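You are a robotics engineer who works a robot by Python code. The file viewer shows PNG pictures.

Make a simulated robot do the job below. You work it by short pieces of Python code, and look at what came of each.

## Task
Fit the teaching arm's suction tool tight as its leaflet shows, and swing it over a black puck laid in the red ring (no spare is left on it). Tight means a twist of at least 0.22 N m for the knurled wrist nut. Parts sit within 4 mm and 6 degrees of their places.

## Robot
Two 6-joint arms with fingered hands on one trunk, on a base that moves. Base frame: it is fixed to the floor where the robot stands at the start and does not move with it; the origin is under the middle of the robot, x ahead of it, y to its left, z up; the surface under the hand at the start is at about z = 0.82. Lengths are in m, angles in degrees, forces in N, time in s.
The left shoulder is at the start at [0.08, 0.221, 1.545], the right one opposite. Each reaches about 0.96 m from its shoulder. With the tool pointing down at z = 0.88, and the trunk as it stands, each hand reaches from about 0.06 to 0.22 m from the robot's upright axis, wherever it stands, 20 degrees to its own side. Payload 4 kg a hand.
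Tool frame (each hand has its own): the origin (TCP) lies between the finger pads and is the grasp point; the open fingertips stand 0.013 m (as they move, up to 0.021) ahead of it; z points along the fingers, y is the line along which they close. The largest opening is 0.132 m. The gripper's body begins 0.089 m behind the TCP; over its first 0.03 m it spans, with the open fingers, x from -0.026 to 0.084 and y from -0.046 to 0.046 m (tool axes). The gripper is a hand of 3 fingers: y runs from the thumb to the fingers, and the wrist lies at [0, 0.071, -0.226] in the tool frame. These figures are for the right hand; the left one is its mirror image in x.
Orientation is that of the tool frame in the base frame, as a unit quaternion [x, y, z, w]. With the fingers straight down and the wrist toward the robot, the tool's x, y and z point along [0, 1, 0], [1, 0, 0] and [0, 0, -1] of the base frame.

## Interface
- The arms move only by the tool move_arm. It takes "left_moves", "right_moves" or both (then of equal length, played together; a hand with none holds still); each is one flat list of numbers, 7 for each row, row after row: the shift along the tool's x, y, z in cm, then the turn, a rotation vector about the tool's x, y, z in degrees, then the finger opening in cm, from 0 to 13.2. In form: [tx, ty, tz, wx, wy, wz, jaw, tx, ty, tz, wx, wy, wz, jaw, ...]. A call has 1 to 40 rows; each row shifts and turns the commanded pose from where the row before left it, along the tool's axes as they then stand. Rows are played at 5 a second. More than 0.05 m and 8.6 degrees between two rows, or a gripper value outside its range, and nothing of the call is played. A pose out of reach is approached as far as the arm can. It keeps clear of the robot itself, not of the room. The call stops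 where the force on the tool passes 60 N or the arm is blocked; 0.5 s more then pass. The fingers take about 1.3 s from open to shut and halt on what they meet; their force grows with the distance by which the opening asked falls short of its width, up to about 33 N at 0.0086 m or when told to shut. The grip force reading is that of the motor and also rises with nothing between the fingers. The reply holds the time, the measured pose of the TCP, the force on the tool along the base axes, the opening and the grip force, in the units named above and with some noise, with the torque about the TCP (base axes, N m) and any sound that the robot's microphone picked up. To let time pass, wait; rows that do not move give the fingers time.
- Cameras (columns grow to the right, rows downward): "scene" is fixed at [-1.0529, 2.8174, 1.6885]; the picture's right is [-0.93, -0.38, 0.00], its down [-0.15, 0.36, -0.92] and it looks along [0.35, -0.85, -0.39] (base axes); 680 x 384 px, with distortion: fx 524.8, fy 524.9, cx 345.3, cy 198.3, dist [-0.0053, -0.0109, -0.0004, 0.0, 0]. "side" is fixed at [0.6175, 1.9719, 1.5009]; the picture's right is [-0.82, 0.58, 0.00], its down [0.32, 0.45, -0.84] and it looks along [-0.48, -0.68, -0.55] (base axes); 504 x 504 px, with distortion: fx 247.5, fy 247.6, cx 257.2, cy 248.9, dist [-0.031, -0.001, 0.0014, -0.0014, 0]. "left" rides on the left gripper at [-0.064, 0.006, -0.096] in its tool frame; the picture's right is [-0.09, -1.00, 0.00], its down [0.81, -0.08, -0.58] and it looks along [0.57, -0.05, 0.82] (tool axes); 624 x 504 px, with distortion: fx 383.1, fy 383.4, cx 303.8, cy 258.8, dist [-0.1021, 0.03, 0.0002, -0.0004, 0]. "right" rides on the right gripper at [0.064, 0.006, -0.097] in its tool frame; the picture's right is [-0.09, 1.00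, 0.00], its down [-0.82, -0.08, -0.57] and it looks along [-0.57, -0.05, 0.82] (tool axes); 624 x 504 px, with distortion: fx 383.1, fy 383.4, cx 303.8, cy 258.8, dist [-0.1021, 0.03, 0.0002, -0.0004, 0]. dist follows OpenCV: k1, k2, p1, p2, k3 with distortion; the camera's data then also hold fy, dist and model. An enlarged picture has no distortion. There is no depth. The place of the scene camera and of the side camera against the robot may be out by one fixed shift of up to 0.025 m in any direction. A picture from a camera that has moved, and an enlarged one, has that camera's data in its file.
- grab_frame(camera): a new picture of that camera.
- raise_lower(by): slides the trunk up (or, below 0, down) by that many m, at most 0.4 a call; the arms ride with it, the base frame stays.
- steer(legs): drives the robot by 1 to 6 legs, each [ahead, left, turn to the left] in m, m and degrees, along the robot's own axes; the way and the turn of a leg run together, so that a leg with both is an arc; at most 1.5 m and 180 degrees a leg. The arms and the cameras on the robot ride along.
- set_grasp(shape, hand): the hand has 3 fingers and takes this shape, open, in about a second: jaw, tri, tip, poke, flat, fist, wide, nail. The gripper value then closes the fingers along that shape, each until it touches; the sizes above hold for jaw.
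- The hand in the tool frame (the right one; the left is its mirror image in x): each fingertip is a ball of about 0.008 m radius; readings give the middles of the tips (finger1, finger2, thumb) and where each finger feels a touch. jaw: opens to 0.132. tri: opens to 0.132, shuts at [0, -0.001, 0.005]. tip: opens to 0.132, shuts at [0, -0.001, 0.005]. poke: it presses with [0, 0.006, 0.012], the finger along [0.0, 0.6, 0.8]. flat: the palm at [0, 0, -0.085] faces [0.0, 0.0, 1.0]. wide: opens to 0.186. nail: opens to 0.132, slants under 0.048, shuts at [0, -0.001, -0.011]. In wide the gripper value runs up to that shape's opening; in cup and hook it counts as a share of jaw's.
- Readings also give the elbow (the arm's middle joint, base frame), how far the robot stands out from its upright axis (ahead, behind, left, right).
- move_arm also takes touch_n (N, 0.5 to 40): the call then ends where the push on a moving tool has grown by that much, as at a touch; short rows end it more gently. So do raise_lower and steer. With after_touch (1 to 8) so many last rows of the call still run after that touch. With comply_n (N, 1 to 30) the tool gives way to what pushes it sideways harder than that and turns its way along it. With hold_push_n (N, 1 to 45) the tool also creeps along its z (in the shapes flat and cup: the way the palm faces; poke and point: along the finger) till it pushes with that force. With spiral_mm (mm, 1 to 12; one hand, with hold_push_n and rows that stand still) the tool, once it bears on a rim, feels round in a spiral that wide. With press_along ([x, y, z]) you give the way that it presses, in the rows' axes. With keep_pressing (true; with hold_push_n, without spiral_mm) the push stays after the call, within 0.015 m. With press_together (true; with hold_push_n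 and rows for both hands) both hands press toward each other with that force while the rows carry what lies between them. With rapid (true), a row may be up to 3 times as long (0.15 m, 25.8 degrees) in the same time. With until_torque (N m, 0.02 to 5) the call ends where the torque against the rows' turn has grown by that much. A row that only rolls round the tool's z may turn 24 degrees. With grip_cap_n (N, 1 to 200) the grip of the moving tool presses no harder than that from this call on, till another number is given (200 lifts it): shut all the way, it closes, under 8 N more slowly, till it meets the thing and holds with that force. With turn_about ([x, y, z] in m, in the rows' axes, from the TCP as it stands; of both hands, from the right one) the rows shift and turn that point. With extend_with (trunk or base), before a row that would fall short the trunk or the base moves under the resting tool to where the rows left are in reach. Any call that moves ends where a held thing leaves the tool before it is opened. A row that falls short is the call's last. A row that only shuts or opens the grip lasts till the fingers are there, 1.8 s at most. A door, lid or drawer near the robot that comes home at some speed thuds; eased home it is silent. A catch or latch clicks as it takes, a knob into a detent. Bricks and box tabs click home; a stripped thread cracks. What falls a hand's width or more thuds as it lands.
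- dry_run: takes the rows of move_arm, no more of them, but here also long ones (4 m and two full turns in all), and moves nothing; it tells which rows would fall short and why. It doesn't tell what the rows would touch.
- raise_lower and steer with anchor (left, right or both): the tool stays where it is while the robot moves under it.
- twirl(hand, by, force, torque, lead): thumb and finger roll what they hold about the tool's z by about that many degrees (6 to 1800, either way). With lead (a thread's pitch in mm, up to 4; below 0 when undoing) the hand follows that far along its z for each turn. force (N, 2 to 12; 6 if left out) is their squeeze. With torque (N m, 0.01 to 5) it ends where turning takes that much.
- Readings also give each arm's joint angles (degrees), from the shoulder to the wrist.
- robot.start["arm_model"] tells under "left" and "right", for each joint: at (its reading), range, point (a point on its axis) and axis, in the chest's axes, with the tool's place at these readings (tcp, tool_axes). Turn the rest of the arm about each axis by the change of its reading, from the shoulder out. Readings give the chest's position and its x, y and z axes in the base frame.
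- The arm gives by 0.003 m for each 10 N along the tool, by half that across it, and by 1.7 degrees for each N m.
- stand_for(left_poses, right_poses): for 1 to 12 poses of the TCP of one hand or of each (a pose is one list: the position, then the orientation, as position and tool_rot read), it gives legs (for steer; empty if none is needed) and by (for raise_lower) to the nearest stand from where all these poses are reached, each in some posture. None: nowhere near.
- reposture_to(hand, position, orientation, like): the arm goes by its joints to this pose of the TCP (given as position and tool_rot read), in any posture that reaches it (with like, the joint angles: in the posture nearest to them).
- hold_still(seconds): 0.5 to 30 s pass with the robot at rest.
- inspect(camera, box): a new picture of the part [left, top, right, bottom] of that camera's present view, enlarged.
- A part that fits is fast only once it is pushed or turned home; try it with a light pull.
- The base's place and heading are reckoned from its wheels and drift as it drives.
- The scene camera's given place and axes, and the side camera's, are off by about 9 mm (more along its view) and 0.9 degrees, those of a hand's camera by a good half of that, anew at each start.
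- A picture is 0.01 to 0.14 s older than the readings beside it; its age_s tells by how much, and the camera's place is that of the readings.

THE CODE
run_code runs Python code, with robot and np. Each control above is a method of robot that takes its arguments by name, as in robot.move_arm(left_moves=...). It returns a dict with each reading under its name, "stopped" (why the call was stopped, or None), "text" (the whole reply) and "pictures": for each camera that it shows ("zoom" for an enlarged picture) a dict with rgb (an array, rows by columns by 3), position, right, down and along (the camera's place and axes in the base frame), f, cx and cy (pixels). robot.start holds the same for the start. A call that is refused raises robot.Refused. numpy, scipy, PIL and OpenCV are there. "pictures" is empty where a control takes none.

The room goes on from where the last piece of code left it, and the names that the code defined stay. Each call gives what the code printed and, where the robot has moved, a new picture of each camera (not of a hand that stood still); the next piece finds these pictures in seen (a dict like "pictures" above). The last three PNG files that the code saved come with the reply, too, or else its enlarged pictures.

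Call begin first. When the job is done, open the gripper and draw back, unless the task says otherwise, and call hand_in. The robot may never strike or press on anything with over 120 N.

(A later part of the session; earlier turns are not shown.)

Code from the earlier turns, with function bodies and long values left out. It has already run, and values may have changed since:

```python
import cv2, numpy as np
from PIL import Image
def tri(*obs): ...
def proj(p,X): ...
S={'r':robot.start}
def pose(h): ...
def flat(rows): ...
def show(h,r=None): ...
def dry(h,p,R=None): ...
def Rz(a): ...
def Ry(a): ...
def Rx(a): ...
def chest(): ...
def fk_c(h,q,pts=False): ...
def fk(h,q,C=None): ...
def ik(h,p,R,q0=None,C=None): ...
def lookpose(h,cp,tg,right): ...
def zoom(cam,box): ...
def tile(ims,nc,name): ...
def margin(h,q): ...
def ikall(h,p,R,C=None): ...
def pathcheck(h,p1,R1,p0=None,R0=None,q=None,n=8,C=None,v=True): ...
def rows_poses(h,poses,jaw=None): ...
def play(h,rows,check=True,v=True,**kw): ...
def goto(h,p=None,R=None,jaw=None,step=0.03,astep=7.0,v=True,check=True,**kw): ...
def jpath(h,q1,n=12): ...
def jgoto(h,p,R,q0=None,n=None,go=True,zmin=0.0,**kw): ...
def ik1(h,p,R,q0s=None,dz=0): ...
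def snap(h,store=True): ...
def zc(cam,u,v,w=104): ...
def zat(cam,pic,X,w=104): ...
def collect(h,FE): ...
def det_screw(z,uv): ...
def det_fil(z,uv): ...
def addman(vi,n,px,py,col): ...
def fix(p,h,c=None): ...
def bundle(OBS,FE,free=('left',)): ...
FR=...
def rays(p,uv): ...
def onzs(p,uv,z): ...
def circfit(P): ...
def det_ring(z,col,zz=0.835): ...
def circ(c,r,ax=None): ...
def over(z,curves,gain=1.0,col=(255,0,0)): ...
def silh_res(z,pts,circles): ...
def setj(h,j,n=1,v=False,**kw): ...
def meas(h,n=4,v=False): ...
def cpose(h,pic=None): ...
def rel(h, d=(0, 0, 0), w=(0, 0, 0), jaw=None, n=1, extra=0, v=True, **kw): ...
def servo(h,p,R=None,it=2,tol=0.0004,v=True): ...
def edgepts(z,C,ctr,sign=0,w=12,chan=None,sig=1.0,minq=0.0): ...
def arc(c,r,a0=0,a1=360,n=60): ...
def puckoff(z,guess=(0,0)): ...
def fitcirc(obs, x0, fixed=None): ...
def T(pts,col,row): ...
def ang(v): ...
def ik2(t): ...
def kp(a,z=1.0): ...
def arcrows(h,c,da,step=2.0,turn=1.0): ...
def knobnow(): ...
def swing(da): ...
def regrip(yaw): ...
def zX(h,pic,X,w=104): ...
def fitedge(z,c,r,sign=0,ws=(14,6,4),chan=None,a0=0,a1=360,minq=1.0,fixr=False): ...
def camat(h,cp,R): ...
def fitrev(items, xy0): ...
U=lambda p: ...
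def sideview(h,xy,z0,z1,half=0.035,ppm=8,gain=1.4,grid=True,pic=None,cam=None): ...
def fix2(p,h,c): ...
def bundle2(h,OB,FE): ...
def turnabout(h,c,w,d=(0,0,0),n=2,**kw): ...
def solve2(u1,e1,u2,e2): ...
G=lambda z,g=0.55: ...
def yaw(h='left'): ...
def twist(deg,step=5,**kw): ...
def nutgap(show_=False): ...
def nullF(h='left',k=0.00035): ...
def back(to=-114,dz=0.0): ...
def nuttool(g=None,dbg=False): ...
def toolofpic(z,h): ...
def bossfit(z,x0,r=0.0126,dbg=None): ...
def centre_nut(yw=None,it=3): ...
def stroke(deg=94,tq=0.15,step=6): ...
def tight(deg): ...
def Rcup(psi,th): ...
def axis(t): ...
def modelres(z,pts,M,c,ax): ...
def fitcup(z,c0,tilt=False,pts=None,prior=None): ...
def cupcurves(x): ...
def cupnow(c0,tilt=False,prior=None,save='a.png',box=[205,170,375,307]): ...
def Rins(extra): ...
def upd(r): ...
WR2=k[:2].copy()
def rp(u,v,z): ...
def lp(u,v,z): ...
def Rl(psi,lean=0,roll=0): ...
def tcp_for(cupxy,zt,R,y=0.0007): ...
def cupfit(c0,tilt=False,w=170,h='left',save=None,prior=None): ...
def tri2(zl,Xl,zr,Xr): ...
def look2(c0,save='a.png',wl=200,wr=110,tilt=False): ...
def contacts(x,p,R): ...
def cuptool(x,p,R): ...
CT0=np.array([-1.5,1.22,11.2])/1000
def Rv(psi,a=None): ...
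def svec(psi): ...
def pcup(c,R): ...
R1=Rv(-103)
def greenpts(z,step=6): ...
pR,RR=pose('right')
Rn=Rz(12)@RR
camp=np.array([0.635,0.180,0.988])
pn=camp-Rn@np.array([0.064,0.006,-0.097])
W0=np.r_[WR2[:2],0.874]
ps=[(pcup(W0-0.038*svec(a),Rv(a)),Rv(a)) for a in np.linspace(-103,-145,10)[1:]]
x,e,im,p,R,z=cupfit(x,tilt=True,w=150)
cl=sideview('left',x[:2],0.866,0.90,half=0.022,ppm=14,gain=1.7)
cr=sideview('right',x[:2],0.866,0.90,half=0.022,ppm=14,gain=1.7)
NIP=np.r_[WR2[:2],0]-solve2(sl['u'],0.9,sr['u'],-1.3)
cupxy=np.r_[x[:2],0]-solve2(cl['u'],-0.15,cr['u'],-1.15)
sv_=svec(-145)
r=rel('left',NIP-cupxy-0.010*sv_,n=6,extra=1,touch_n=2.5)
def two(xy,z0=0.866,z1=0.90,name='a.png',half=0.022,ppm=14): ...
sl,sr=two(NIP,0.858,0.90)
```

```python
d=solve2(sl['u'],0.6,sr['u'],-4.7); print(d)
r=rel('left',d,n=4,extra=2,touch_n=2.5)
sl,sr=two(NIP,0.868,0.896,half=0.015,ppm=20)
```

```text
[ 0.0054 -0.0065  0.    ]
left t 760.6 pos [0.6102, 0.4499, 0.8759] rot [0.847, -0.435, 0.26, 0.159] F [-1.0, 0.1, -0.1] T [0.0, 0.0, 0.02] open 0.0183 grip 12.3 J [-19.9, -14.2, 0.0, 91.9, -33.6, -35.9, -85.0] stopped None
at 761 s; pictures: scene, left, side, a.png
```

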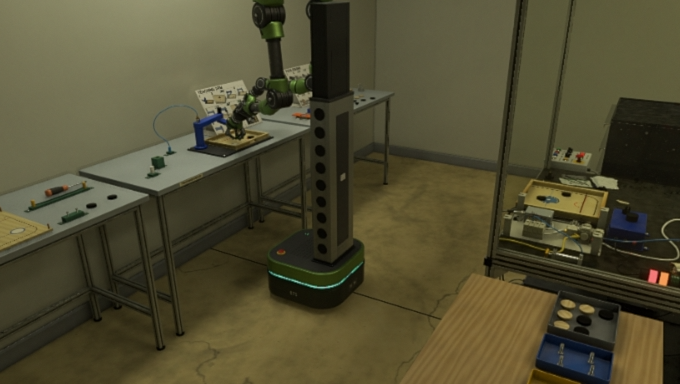

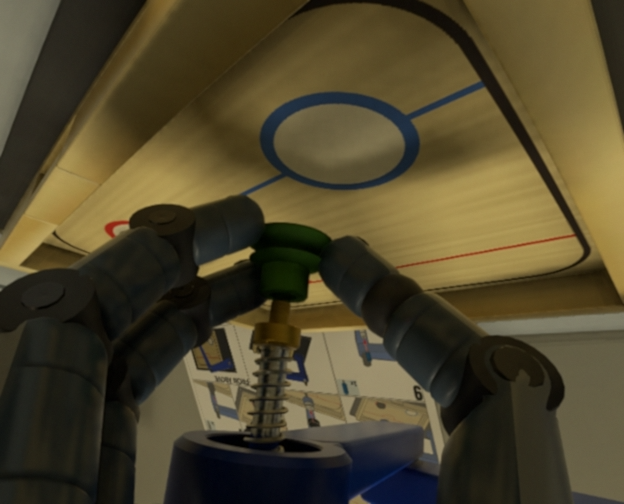

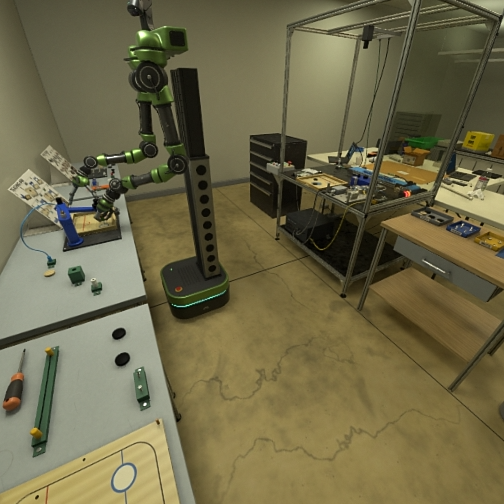

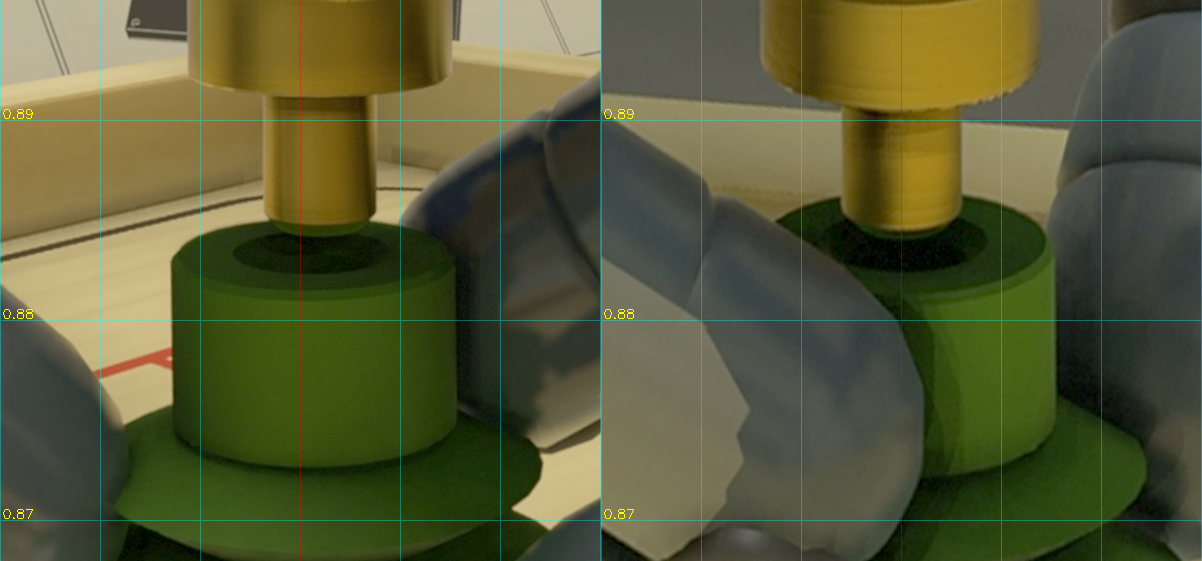

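```python
meas('left',3); F0=S['F'].copy(); T0=S['T'].copy(); p00,_=cpose('left'); print(F0,p00)
def push(dz,tn,d=(0,0,0),n=None,h='left'):
    n=n or max(2,int(abs(dz)/0.001))
    r=rel(h,np.array([0,0,dz])+np.array(d),n=n,extra=1,v=False,touch_n=tn)
    st=r['stopped']; snd=[l for l in r['text'].split('\n') if 'sound' in l or 'heard' in l]
    meas(h,2); p,R=cpose(h)
    print('stop' if st else 'free',snd,'dp mm',((p-p00)*1000).round(1),'dF',(S['F']-F0).round(1),'dT',(S['T']-T0).round(3),'grip',S['r'][h+'_grip_force'],S['r'][h+'_opening'])
    return r
r=push(0.0035,3)
sl,sr=two(NIP,0.868,0.896,half=0.015,ppm=20)
```

```text
[ 0.0667  0.1    -0.3667] [0.6095 0.4491 0.8752]
free [] dp mm [ 0.7 -1.8  3.6] dF [ 0.  -0.   0.1] dT [ 0.007 -0.035  0.028] grip 12.3 0.0187
at 764 s; pictures: scene, left, side, a.png
```

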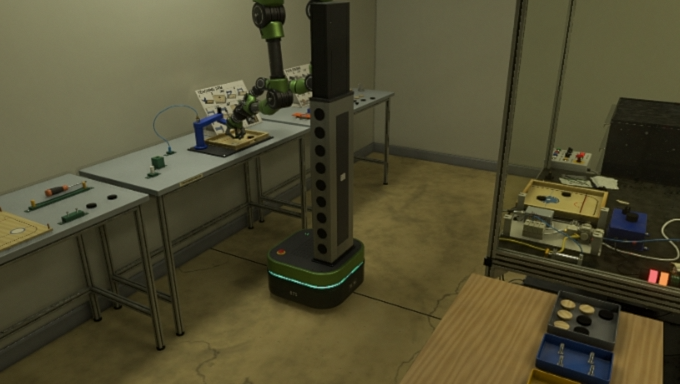

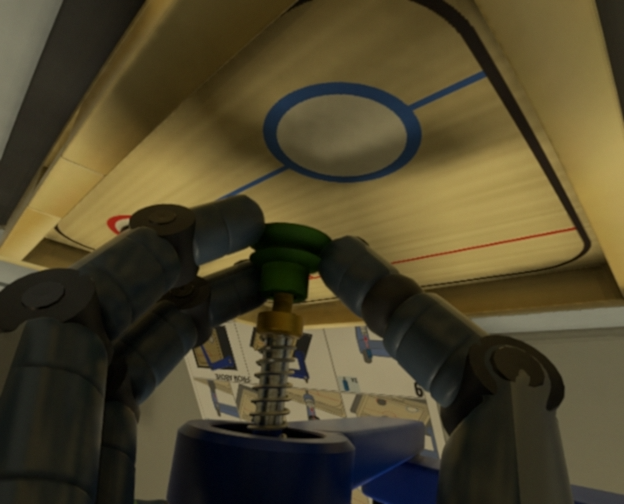

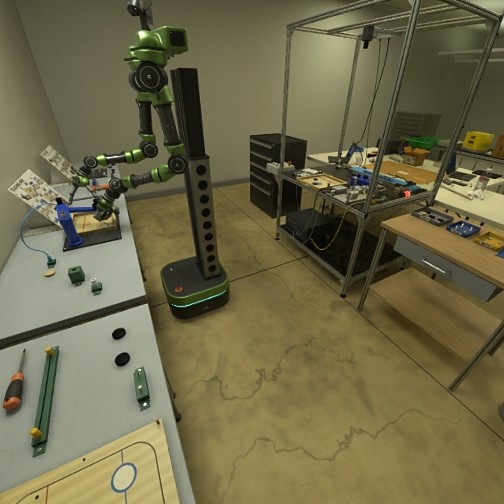

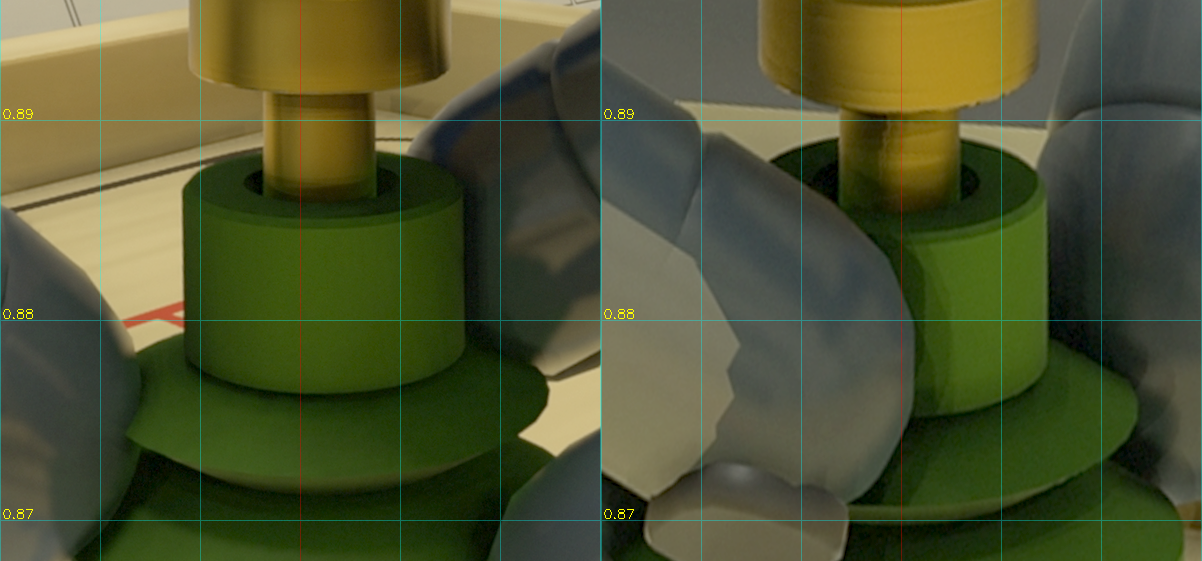

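```python
r=push(0.003,4)
sl,sr=two(NIP,0.870,0.898,half=0.015,ppm=20)
```

```text
free [] dp mm [ 0.3 -0.1  5.3] dF [ 0.9 -1.4 -0.4] dT [-0.013 -0.025  0.008] grip 12.5 0.0186
at 766 s; pictures: scene, side, a.png
```

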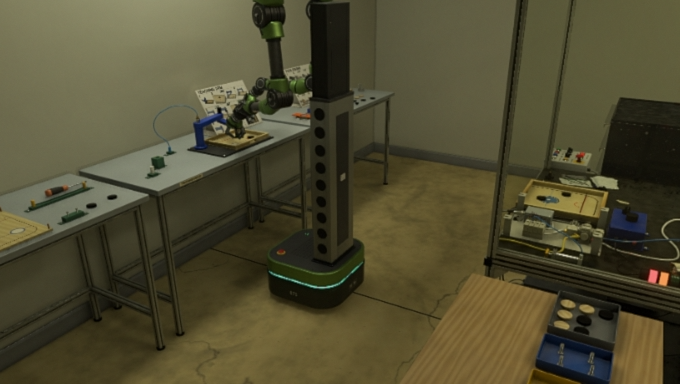

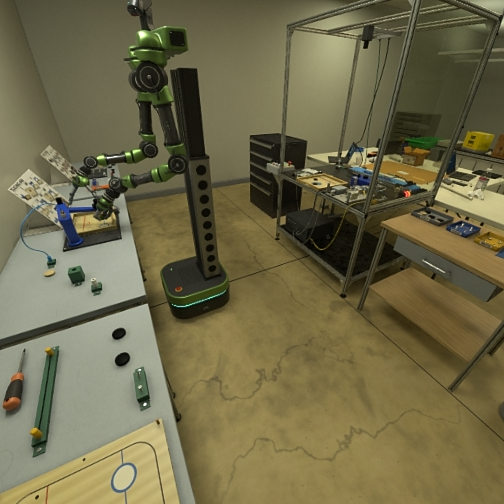

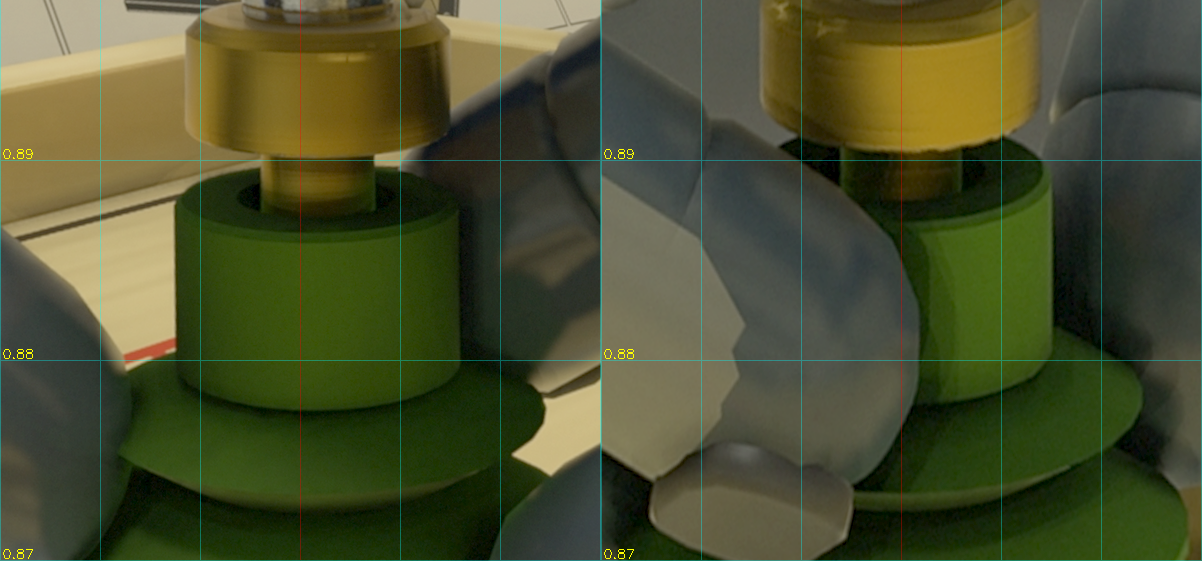

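```python
r=push(0.004,5,d=(0.0002,-0.0004,0)); print(r['text'][-400:])
sl,sr=two(NIP,0.870,0.898,half=0.015,ppm=20)
```

```text
free ['heard: snap'] dp mm [0.4 0.5 9. ] dF [-3.1  1.2 -1.1] dT [-0.028  0.015 -0.027] grip 18.0 0.0179
0, 90.4, 14.5, -43.4, -157.7]
right_elbow: [0.2291, 0.2018, 1.1709]
left joints allow a turn about the tool's z of: [30.0, -310.0]
trunk travel left (down, up): [-0.798, 0.042]
robot x, y, heading: [0.1349, 0.4292, -6.1]
stands out: [0.638, 0.29, 0.312, 0.298]
chest position: [0.1396, 0.43, 1.5452]
chest axes: [[0.994, -0.1092, -0.0014], [0.1092, 0.994, 0.0001], [0.0014, -0.0003, 1.0]]
heard: snap
at 768 s; pictures: scene, left, side, a.png
```

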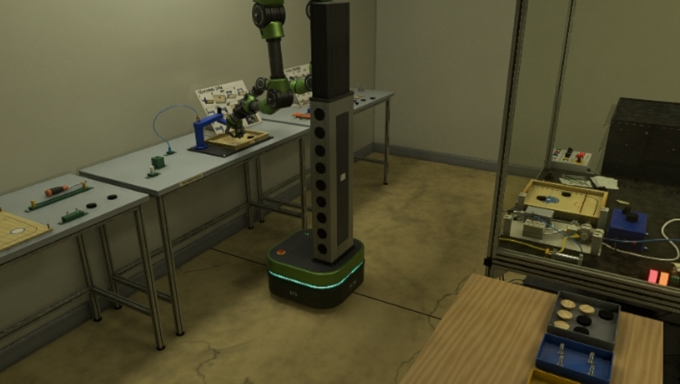

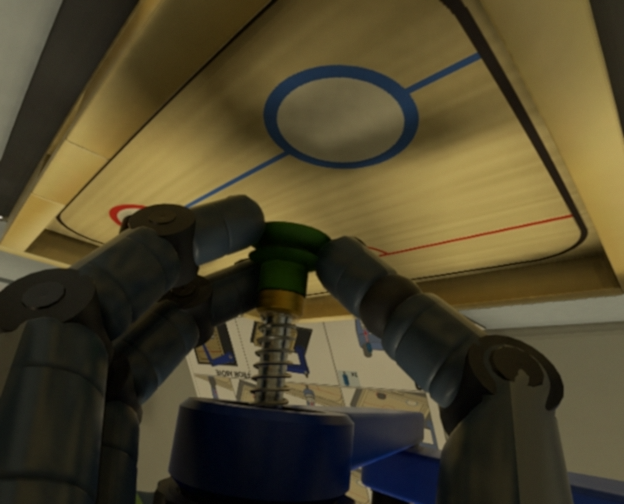

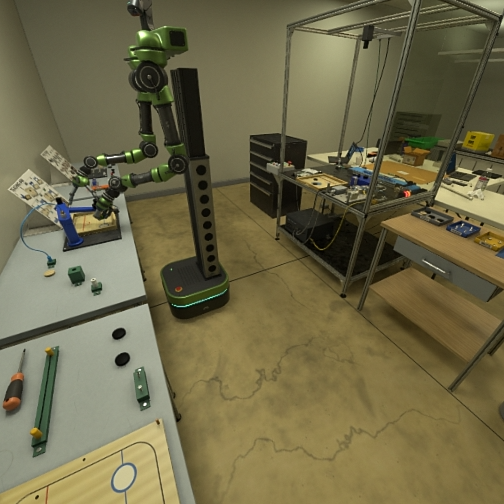

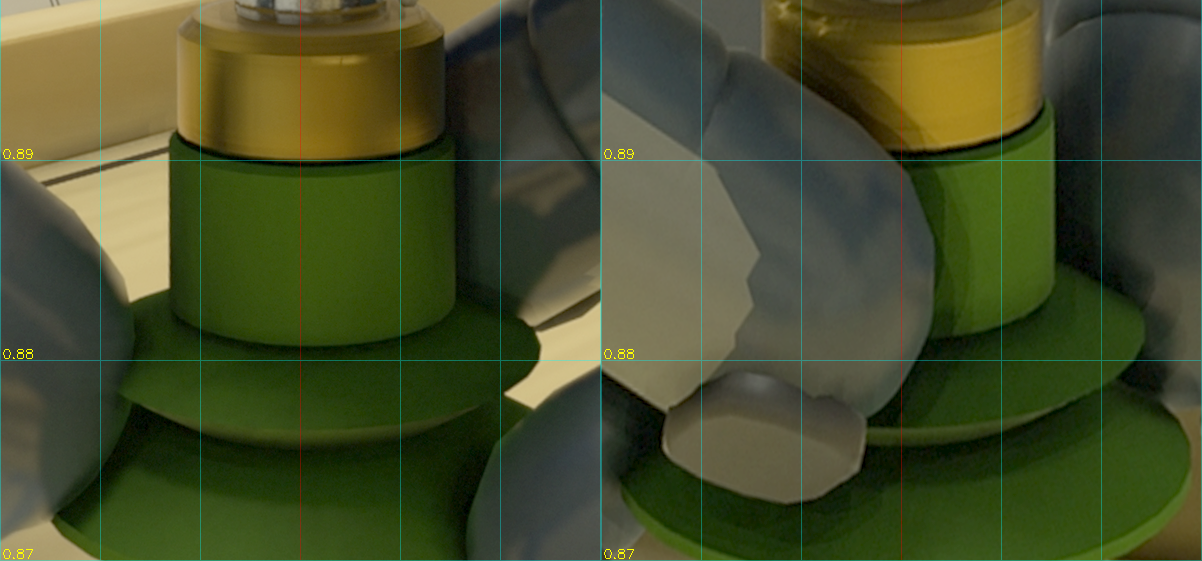

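```python
r=push(-0.0015,3,d=(-0.0004,0.0002,0),n=3)
sl,sr=two(NIP,0.870,0.898,half=0.015,ppm=20,name='a.png')
r=setj('left',3.0,v=True); print([l for l in r['text'].split('\n') if 'heard' in l])
r=rel('left',-0.03*sv_+np.array([0,0,0.003]),n=4,touch_n=2.5)
sl,sr=two(NIP,0.868,0.898,half=0.015,ppm=20,name='b.png')
```

```text
stop [] dp mm [-0.   0.1  9. ] dF [-0.4  1.2 -0. ] dT [ 0.032 -0.015 -0.007] grip 12.0 0.0173
left 3.0 open 0.031 grip 0.0 [[-0.0118, 0.0227, 0.0049], [0.0121, 0.0224, 0.0043], [0.0005, -0.0241, 0.0037]] F [0.1, 1.7, 0.8] {} None
[]
left t 773.8 pos [0.5935, 0.474, 0.8859] rot [0.847, -0.435, 0.26, 0.159] F [0.0, 0.3, 0.5] T [-0.01, -0.03, -0.01] open 0.031 grip 0.0 J [-16.7, -18.5, 0.0, 97.4, -29.6, -35.3, -90.7] stopped None
at 774 s; pictures: scene, left, side, a.png, b.png
```

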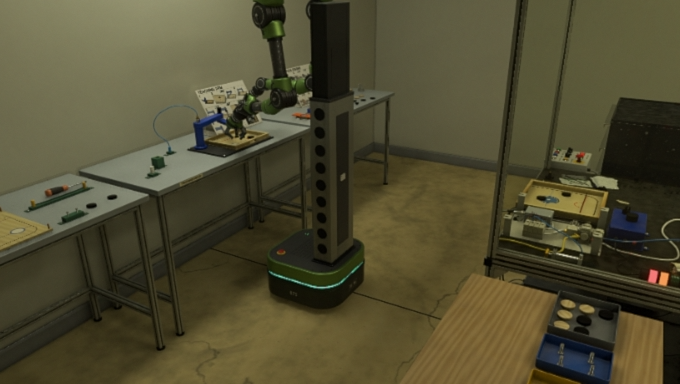

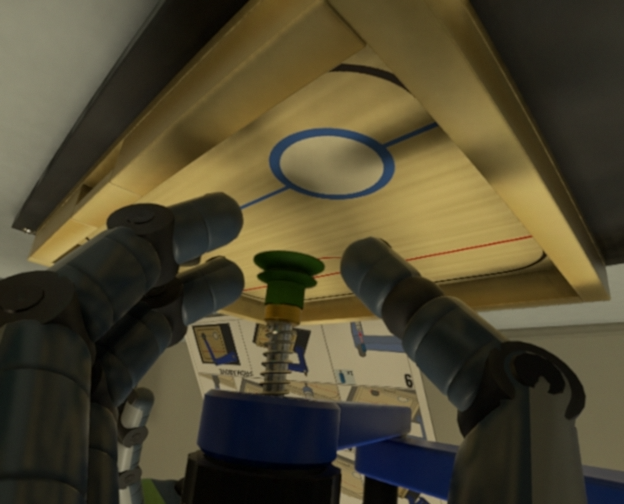

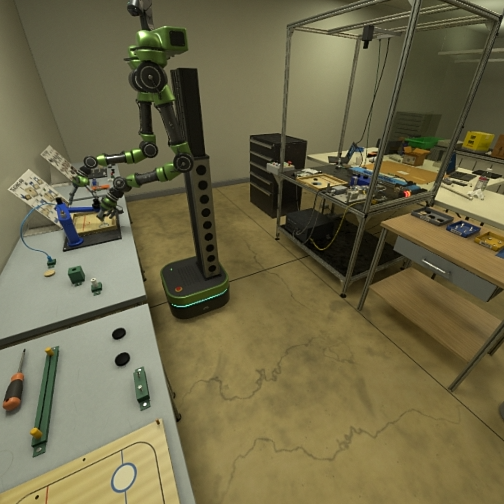

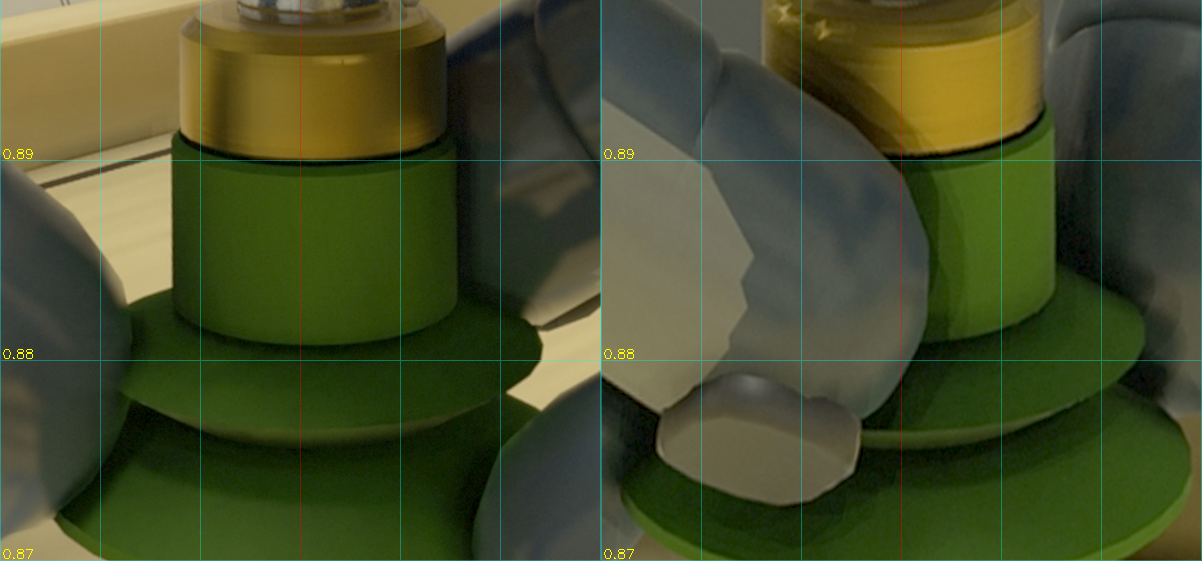

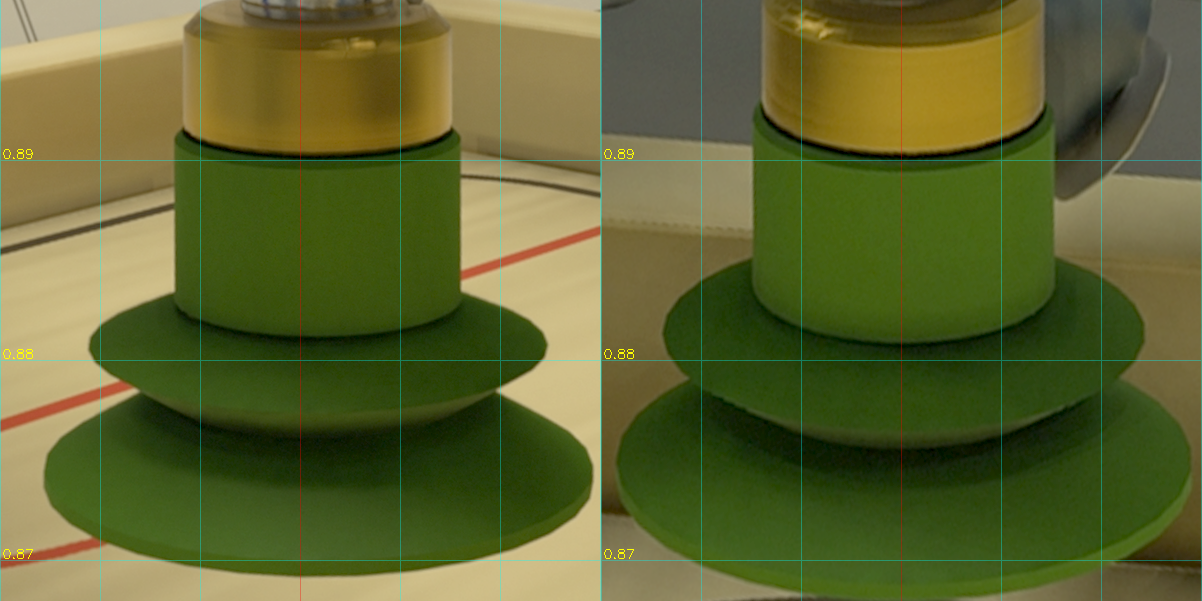

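```python
r=goto('right',np.array([0.541,0.156,0.941]),RR,step=0.025,touch_n=6)
W0=np.r_[NIP[:2],0.882]
ps=[(pcup(W0-0.052*svec(a),Rv(a)),Rv(a)) for a in np.linspace(-145,-105,9)]
r=play('left',rows_poses('left',ps),touch_n=3); assert not r['stopped']
r=goto('left',np.array([0.565,0.335,0.90]),None,step=0.02,touch_n=3); assert not r['stopped']
r=goto('left',np.array([0.603,0.318,0.895]),Rl(-125),step=0.02,astep=5,touch_n=3); assert not r['stopped']
setj('left',5.8,grip_cap_n=14)
def puckcheck(g=(0,0),save='a.png',cams=('left','right')):
    ims=[];out=[]
    for h in cams:
        pic=robot.grab_frame(camera=h)['pictures'][h]
        D=np.linalg.norm(pic['position']-FR['red'])
        z=zX(h,fix(pic,h),FR['red']+[0,0,0.004],max(104,int(383*0.075/D)))
        try:
            x1,x2=puckoff(z,g); out.append((x1,x2))
            ims.append(over(z,[circ(np.r_[x1[:2],FR['red'][2]],x1[2],np.array([0,0,1.])),circ(np.r_[x2[:2],FR['red'][2]+0.01],x2[2],np.array([0,0,1.]))],1.6,col=(0,255,255)))
        except Exception as e: print(h,e); ims.append(over(z,[],1.6))
    tile(ims,2,save); return out
o=puckcheck((0.005,-0.004))
```

```text
right t 781.4 pos [0.5406, 0.1575, 0.9406] rot [-0.476, 0.841, 0.127, 0.224] F [-0.4, -0.7, -0.4] T [-0.02, -0.01, 0.02] open 0.1321 grip 0.1 J [17.9, -19.4, 0.0, 108.6, 24.7, -46.2, -172.3] stopped None
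left t 784.5 pos [0.5558, 0.4618, 0.8935] rot [0.945, -0.119, 0.299, 0.065] F [0.6, 0.1, 0.0] T [0.01, -0.02, 0.01] open 0.031 grip 0.1 J [-43.4, -15.7, 0.0, 96.4, -49.6, -82.6, -33.9] stopped None
left t 790.1 pos [0.5652, 0.3365, 0.8997] rot [0.945, -0.119, 0.297, 0.064] F [-0.3, 0.5, 0.1] T [-0.01, 0.0, 0.01] open 0.031 grip 0.1 J [-54.7, 0.7, 0.0, 81.7, -48.1, -92.2, -27.9] stopped None
left t 792.5 pos [0.6025, 0.3148, 0.8946] rot [0.953, -0.301, 0.0, -0.002] F [-0.3, -0.3, 0.3] T [0.0, 0.04, 0.03] open 0.031 grip 0.0 J [-43.8, 20.2, 0.0, 61.7, -38.8, -93.3, -73.3] stopped None
ring [0.6001 0.3199 0.0245] 0.02 puck [0.6036 0.3163 0.0196] 0.02 off mm [ 3.522  -3.6878]
ring [0.5992 0.3217 0.0253] 0.04 puck [0.6029 0.3175 0.0203] 0.02 off mm [ 3.7471 -4.2069]
at 793 s; pictures: scene, right, left, side, a.png
```

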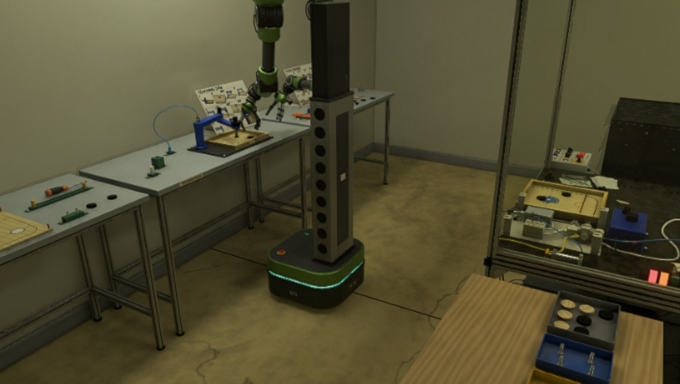

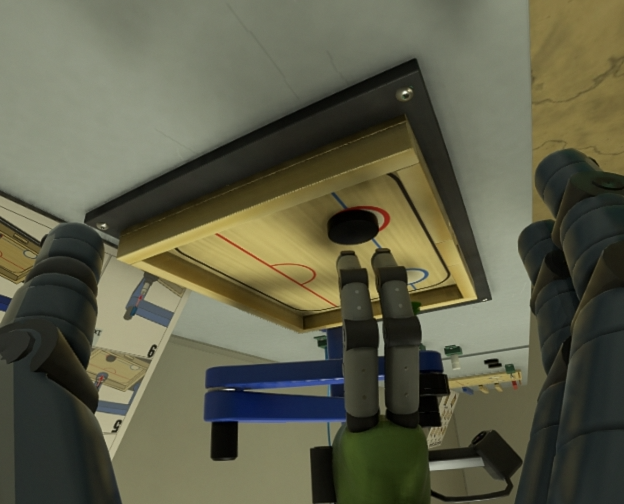

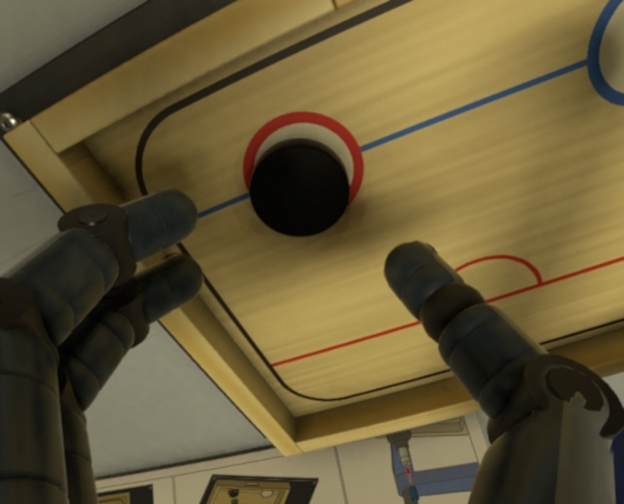

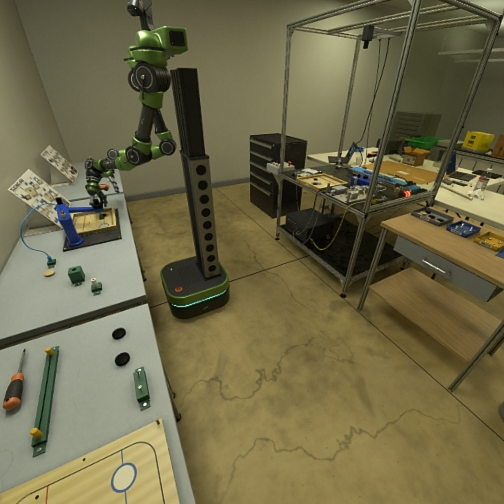

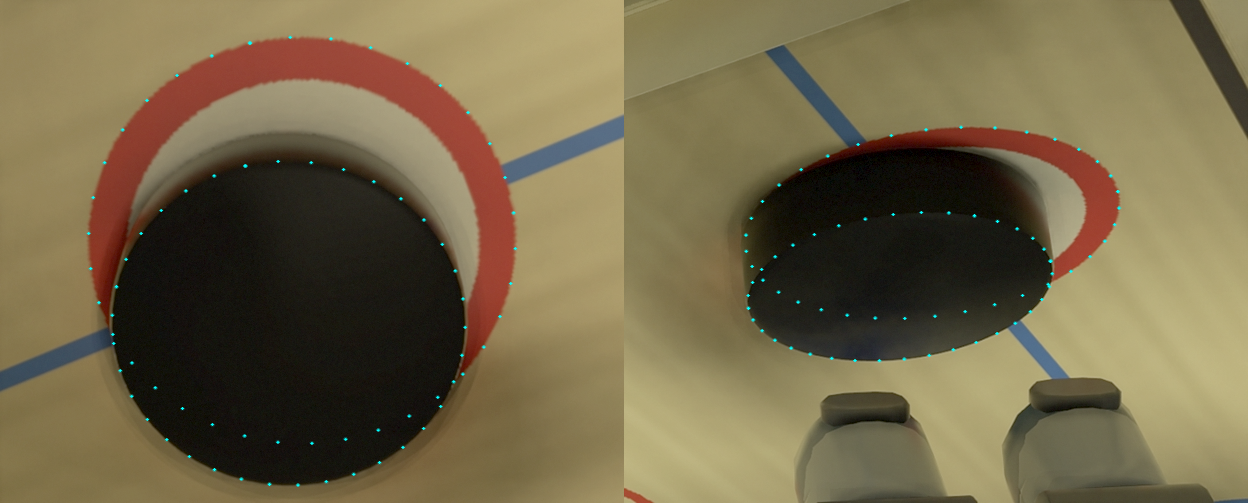

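```python
Rp=Rl(-125); pc,Rc=cpose('left'); pr_,_=pose('left')
tgt=np.r_[0.6040,0.3160,0]-Rp@np.array([0,0.002,0]); tgt[2]=0.8505
r=rel('left',tgt+[0,0,0.012]-pc,n=3,touch_n=3); assert not r['stopped']
pc,Rc=cpose('left'); r=rel('left',tgt-pc,n=4,extra=1,touch_n=3); print(r['stopped'])
r=setj('left',4.4,v=True,grip_cap_n=12)
r=setj('left',2.8,n=2,v=True,grip_cap_n=12)
r=rel('left',(-0.0036,0.0039,0.002),n=3,extra=2,touch_n=5)
o=puckcheck((0.0,0.0))
```

```text
left t 795.0 pos [0.6045, 0.3182, 0.8626] rot [0.953, -0.301, 0.001, -0.002] F [-0.1, 0.1, 0.2] T [0.01, 0.01, 0.02] open 0.0577 grip 0.1 J [-43.4, 22.2, 0.0, 53.2, -38.9, -87.9, -69.4] stopped None
left t 796.2 pos [0.6059, 0.3183, 0.8514] rot [0.953, -0.301, 0.001, -0.002] F [-0.3, -0.5, 0.1] T [0.01, 0.01, 0.04] open 0.0577 grip 0.1 J [-43.3, 23.3, 0.0, 49.3, -39.0, -85.7, -67.8] stopped None
None
left 4.4 open 0.0424 grip 0.0 [[-0.0123, 0.0294, 0.0053], [0.0118, 0.0299, 0.0064], [0.0002, -0.0306, 0.0054]] F [-0.3, 0.8, 0.2] {} None
left 2.8 open 0.0357 grip 11.8 [[-0.0117, 0.0264, 0.0051], [0.0123, 0.0235, 0.0051], [0.0004, -0.025, 0.0031]] F [-0.3, 0.3, 1.0] {'left_touch': [[-0.0092, 0.0195, 0.0049], [0.0081, 0.019, 0.0048], [0.0003, -0.0188, 0.0052]]} None
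left t 799.7 pos [0.6054, 0.3186, 0.8556] rot [0.953, -0.302, 0.003, -0.005] F [-2.3, 0.1, 8.5] T [0.14, -0.02, 0.03] open 0.0309 grip 12.1 J [-43.4, 23.1, 0.0, 50.3, -39.2, -86.4, -68.2] stopped stopped in row 3 (left hand): the force on the tool changed by as much as was asked; the commanded pose now lies on the row's line, as far along as the tool got
ring [0.5993 0.3201 0.0244] 0.03 puck [0.6003 0.321  0.0189] 0.77 off mm [1.0045 0.9184]
ring [0.6012 0.3246 0.0255] 0.03 puck [0.6009 0.3227 0.0233] 1.73 off mm [-0.3056 -1.843 ]
at 800 s; pictures: scene, left, side, a.png
```

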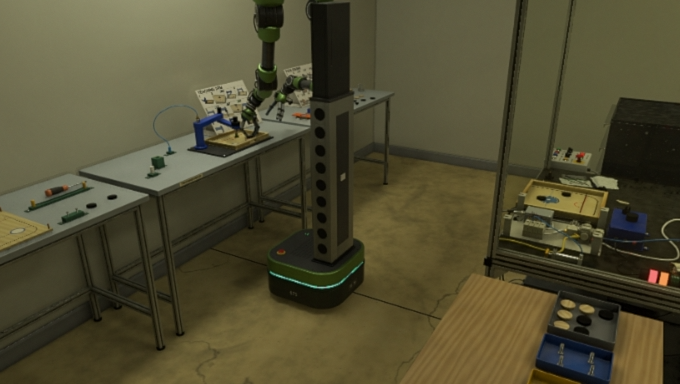

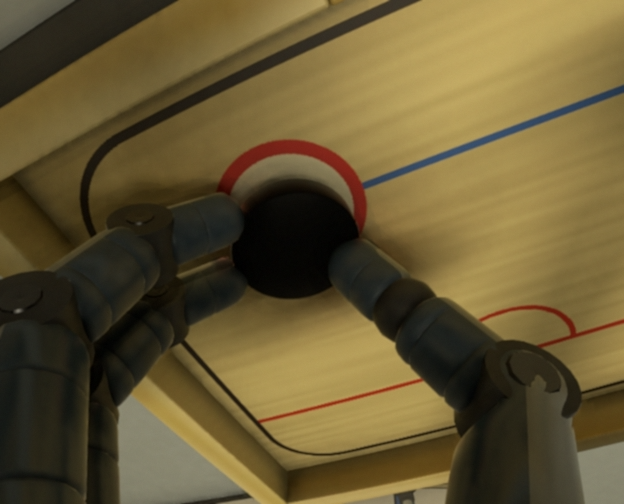

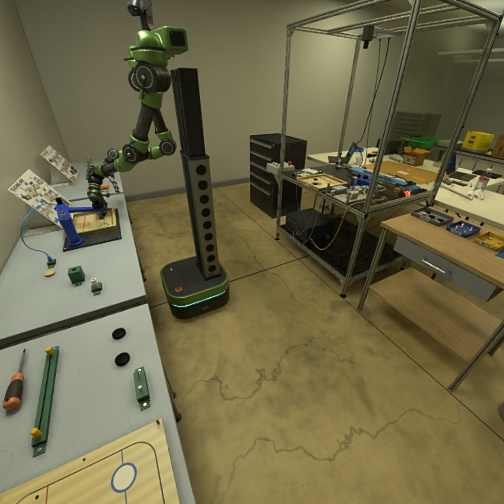

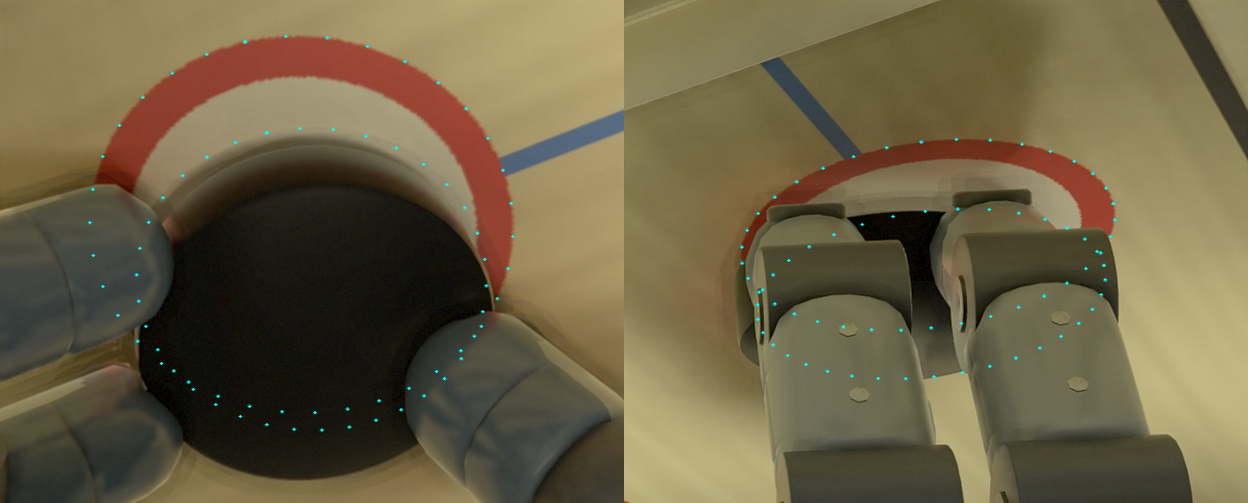

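```python
r=setj('left',5.8,v=True); print([l for l in r['text'].split('\n') if 'heard' in l])
r=rel('left',(0,0,0.012),n=2)
o=puckcheck((0.004,-0.002))
```

```text
left 5.8 open 0.058 grip 0.0 [[-0.012, 0.0359, 0.0052], [0.0119, 0.0361, 0.0055], [0.0002, -0.0391, 0.003]] F [-0.8, -0.7, 0.2] {} None
[]
left t 802.6 pos [0.6047, 0.319, 0.8628] rot [0.954, -0.301, 0.002, 0.001] F [1.0, 0.0, 0.9] T [0.01, 0.02, 0.04] open 0.0575 grip 0.1 J [-43.2, 21.8, 0.0, 54.0, -38.5, -87.8, -69.7] stopped None
ring [0.6007 0.3195 0.0247] 0.03 puck [0.6062 0.3177 0.0197] 0.04 off mm [ 5.4832 -1.7771]
ring [0.6012 0.3247 0.0255] 0.03 puck [0.6042 0.3235 0.0191] 2.08 off mm [ 3.0466 -1.1594]
at 803 s; pictures: scene, left, side, a.png
```

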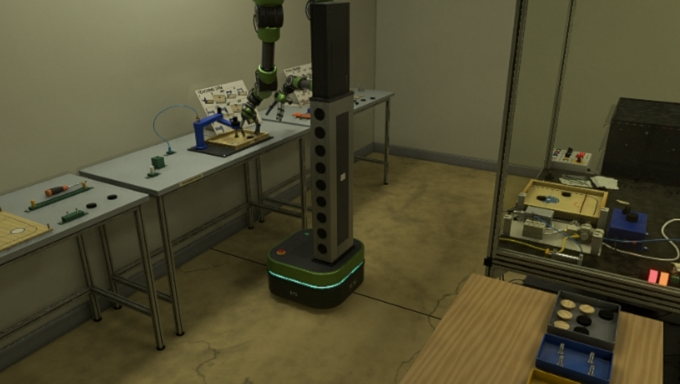

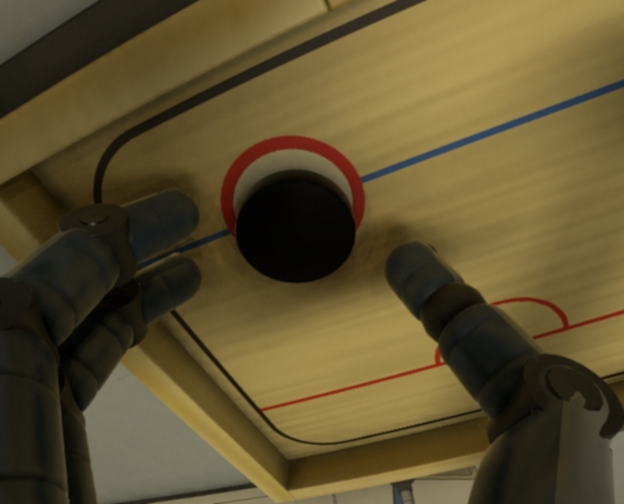

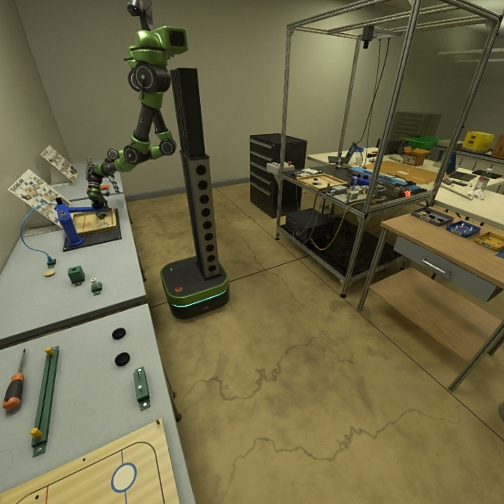

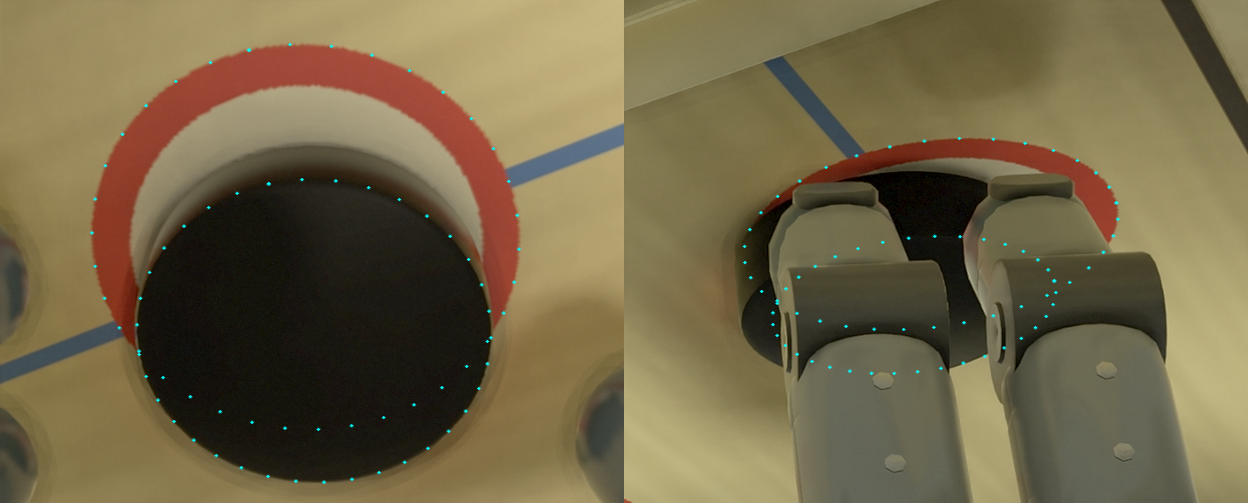

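```python
pc,Rc=cpose('left')
tgt=np.r_[o[0][1][:2],0]-Rp@np.array([0,0.002,0]); tgt[2]=0.853
r=rel('left',tgt-pc,n=3,extra=1,touch_n=3); assert not r['stopped']
setj('left',5.0)
r=rel('left',(0,0,-0.007),n=7,extra=1,touch_n=2.0); print(r.get('left_touch'),cpose('left')[0])
r=setj('left',4.2,v=True,grip_cap_n=4)
r=setj('left',3.2,n=2,v=True,grip_cap_n=4)
def ringpuck(h='left',g=(0,0)):
    pic=robot.grab_frame(camera=h)['pictures'][h]; D=np.linalg.norm(pic['position']-FR['red'])
    z=zX(h,fix(pic,h),FR['red']+[0,0,0.004],max(104,int(383*0.075/D))); x1,x2=puckoff(z,g)
    Image.fromarray(over(z,[circ(np.r_[x1[:2],FR['red'][2]],x1[2],np.array([0,0,1.])),circ(np.r_[x2[:2],FR['red'][2]+0.01],x2[2],np.array([0,0,1.]))],1.6,col=(0,255,255))).save('a.png')
    return (x2-x1)[:2]
off=ringpuck(g=(0.007,-0.004))
```

```text
left t 803.7 pos [0.6086, 0.3208, 0.8526] rot [0.953, -0.302, 0.001, 0.001] F [0.4, 0.1, -0.3] T [-0.01, -0.02, -0.02] open 0.0575 grip 0.0 J [-42.8, 23.0, 0.0, 50.2, -38.7, -85.6, -68.4] stopped None
left t 806.0 pos [0.6089, 0.3213, 0.8513] rot [0.953, -0.302, 0.001, 0.0] F [0.5, -0.3, 0.7] T [0.02, 0.01, 0.02] open 0.05 grip 0.1 J [-42.8, 23.3, 0.0, 49.3, -38.8, -85.2, -68.1] stopped stopped in row 4 (left hand): the force on the tool changed by as much as was asked; the commanded pose now lies on the row's line, as far along as the tool got
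None [0.608  0.3199 0.8514]
left 4.2 open 0.0418 grip 0.0 [[-0.0116, 0.0298, 0.0053], [0.0122, 0.0285, 0.0051], [-0.0003, -0.0292, 0.0039]] F [-0.1, 0.2, -0.3] {} None
left 3.2 open 0.0351 grip 3.2 [[-0.0125, 0.0257, 0.0051], [0.0118, 0.0245, 0.0044], [0.0004, -0.0266, 0.0044]] F [-0.6, 1.1, 2.0] {'left_touch': [[-0.01, 0.0213, 0.0077], [0.0078, 0.0198, 0.0065], [0.0001, -0.0191, 0.0042]]} None
ring [0.6007 0.3202 0.0243] 0.03 puck [0.6062 0.3198 0.0193] 0.05 off mm [ 5.526  -0.4126]
at 809 s; pictures: scene, left, side, a.png
```

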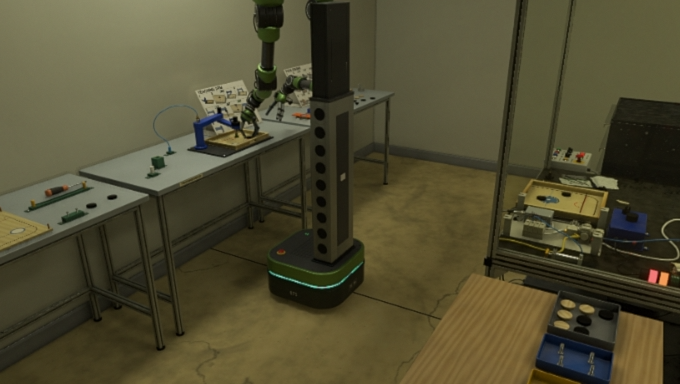

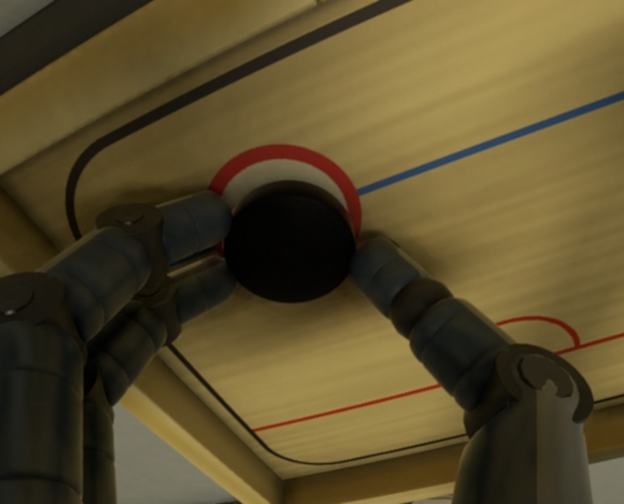

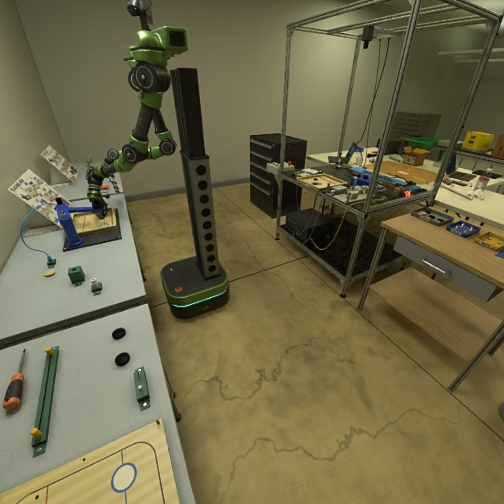

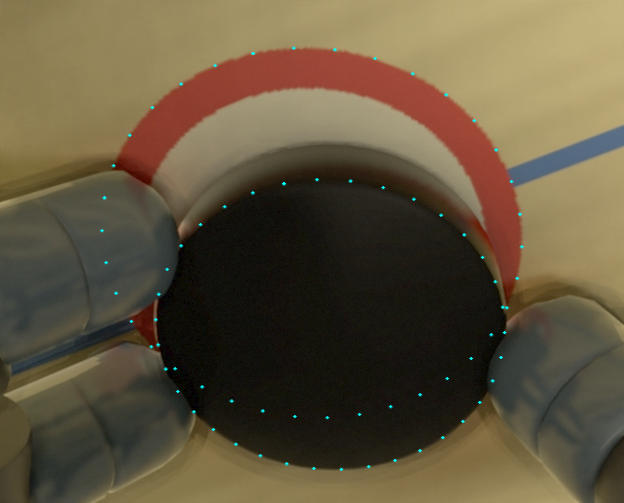

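```python
r=rel('left',np.r_[-off,0],n=4,extra=2,touch_n=5)
off=ringpuck(g=(0.001,-0.001))
```

```text
left t 810.0 pos [0.6032, 0.3218, 0.8502] rot [0.953, -0.302, 0.001, 0.0] F [-0.8, -0.7, 0.0] T [-0.02, 0.0, 0.01] open 0.0356 grip 4.2 J [-43.3, 22.4, 0.0, 50.7, -38.6, -85.9, -68.1] stopped None
ring [0.5998 0.3206 0.0243] 0.02 puck [0.6006 0.3201 0.0193] 0.04 off mm [ 0.7671 -0.5219]
at 810 s; pictures: scene, left, side, a.png
```

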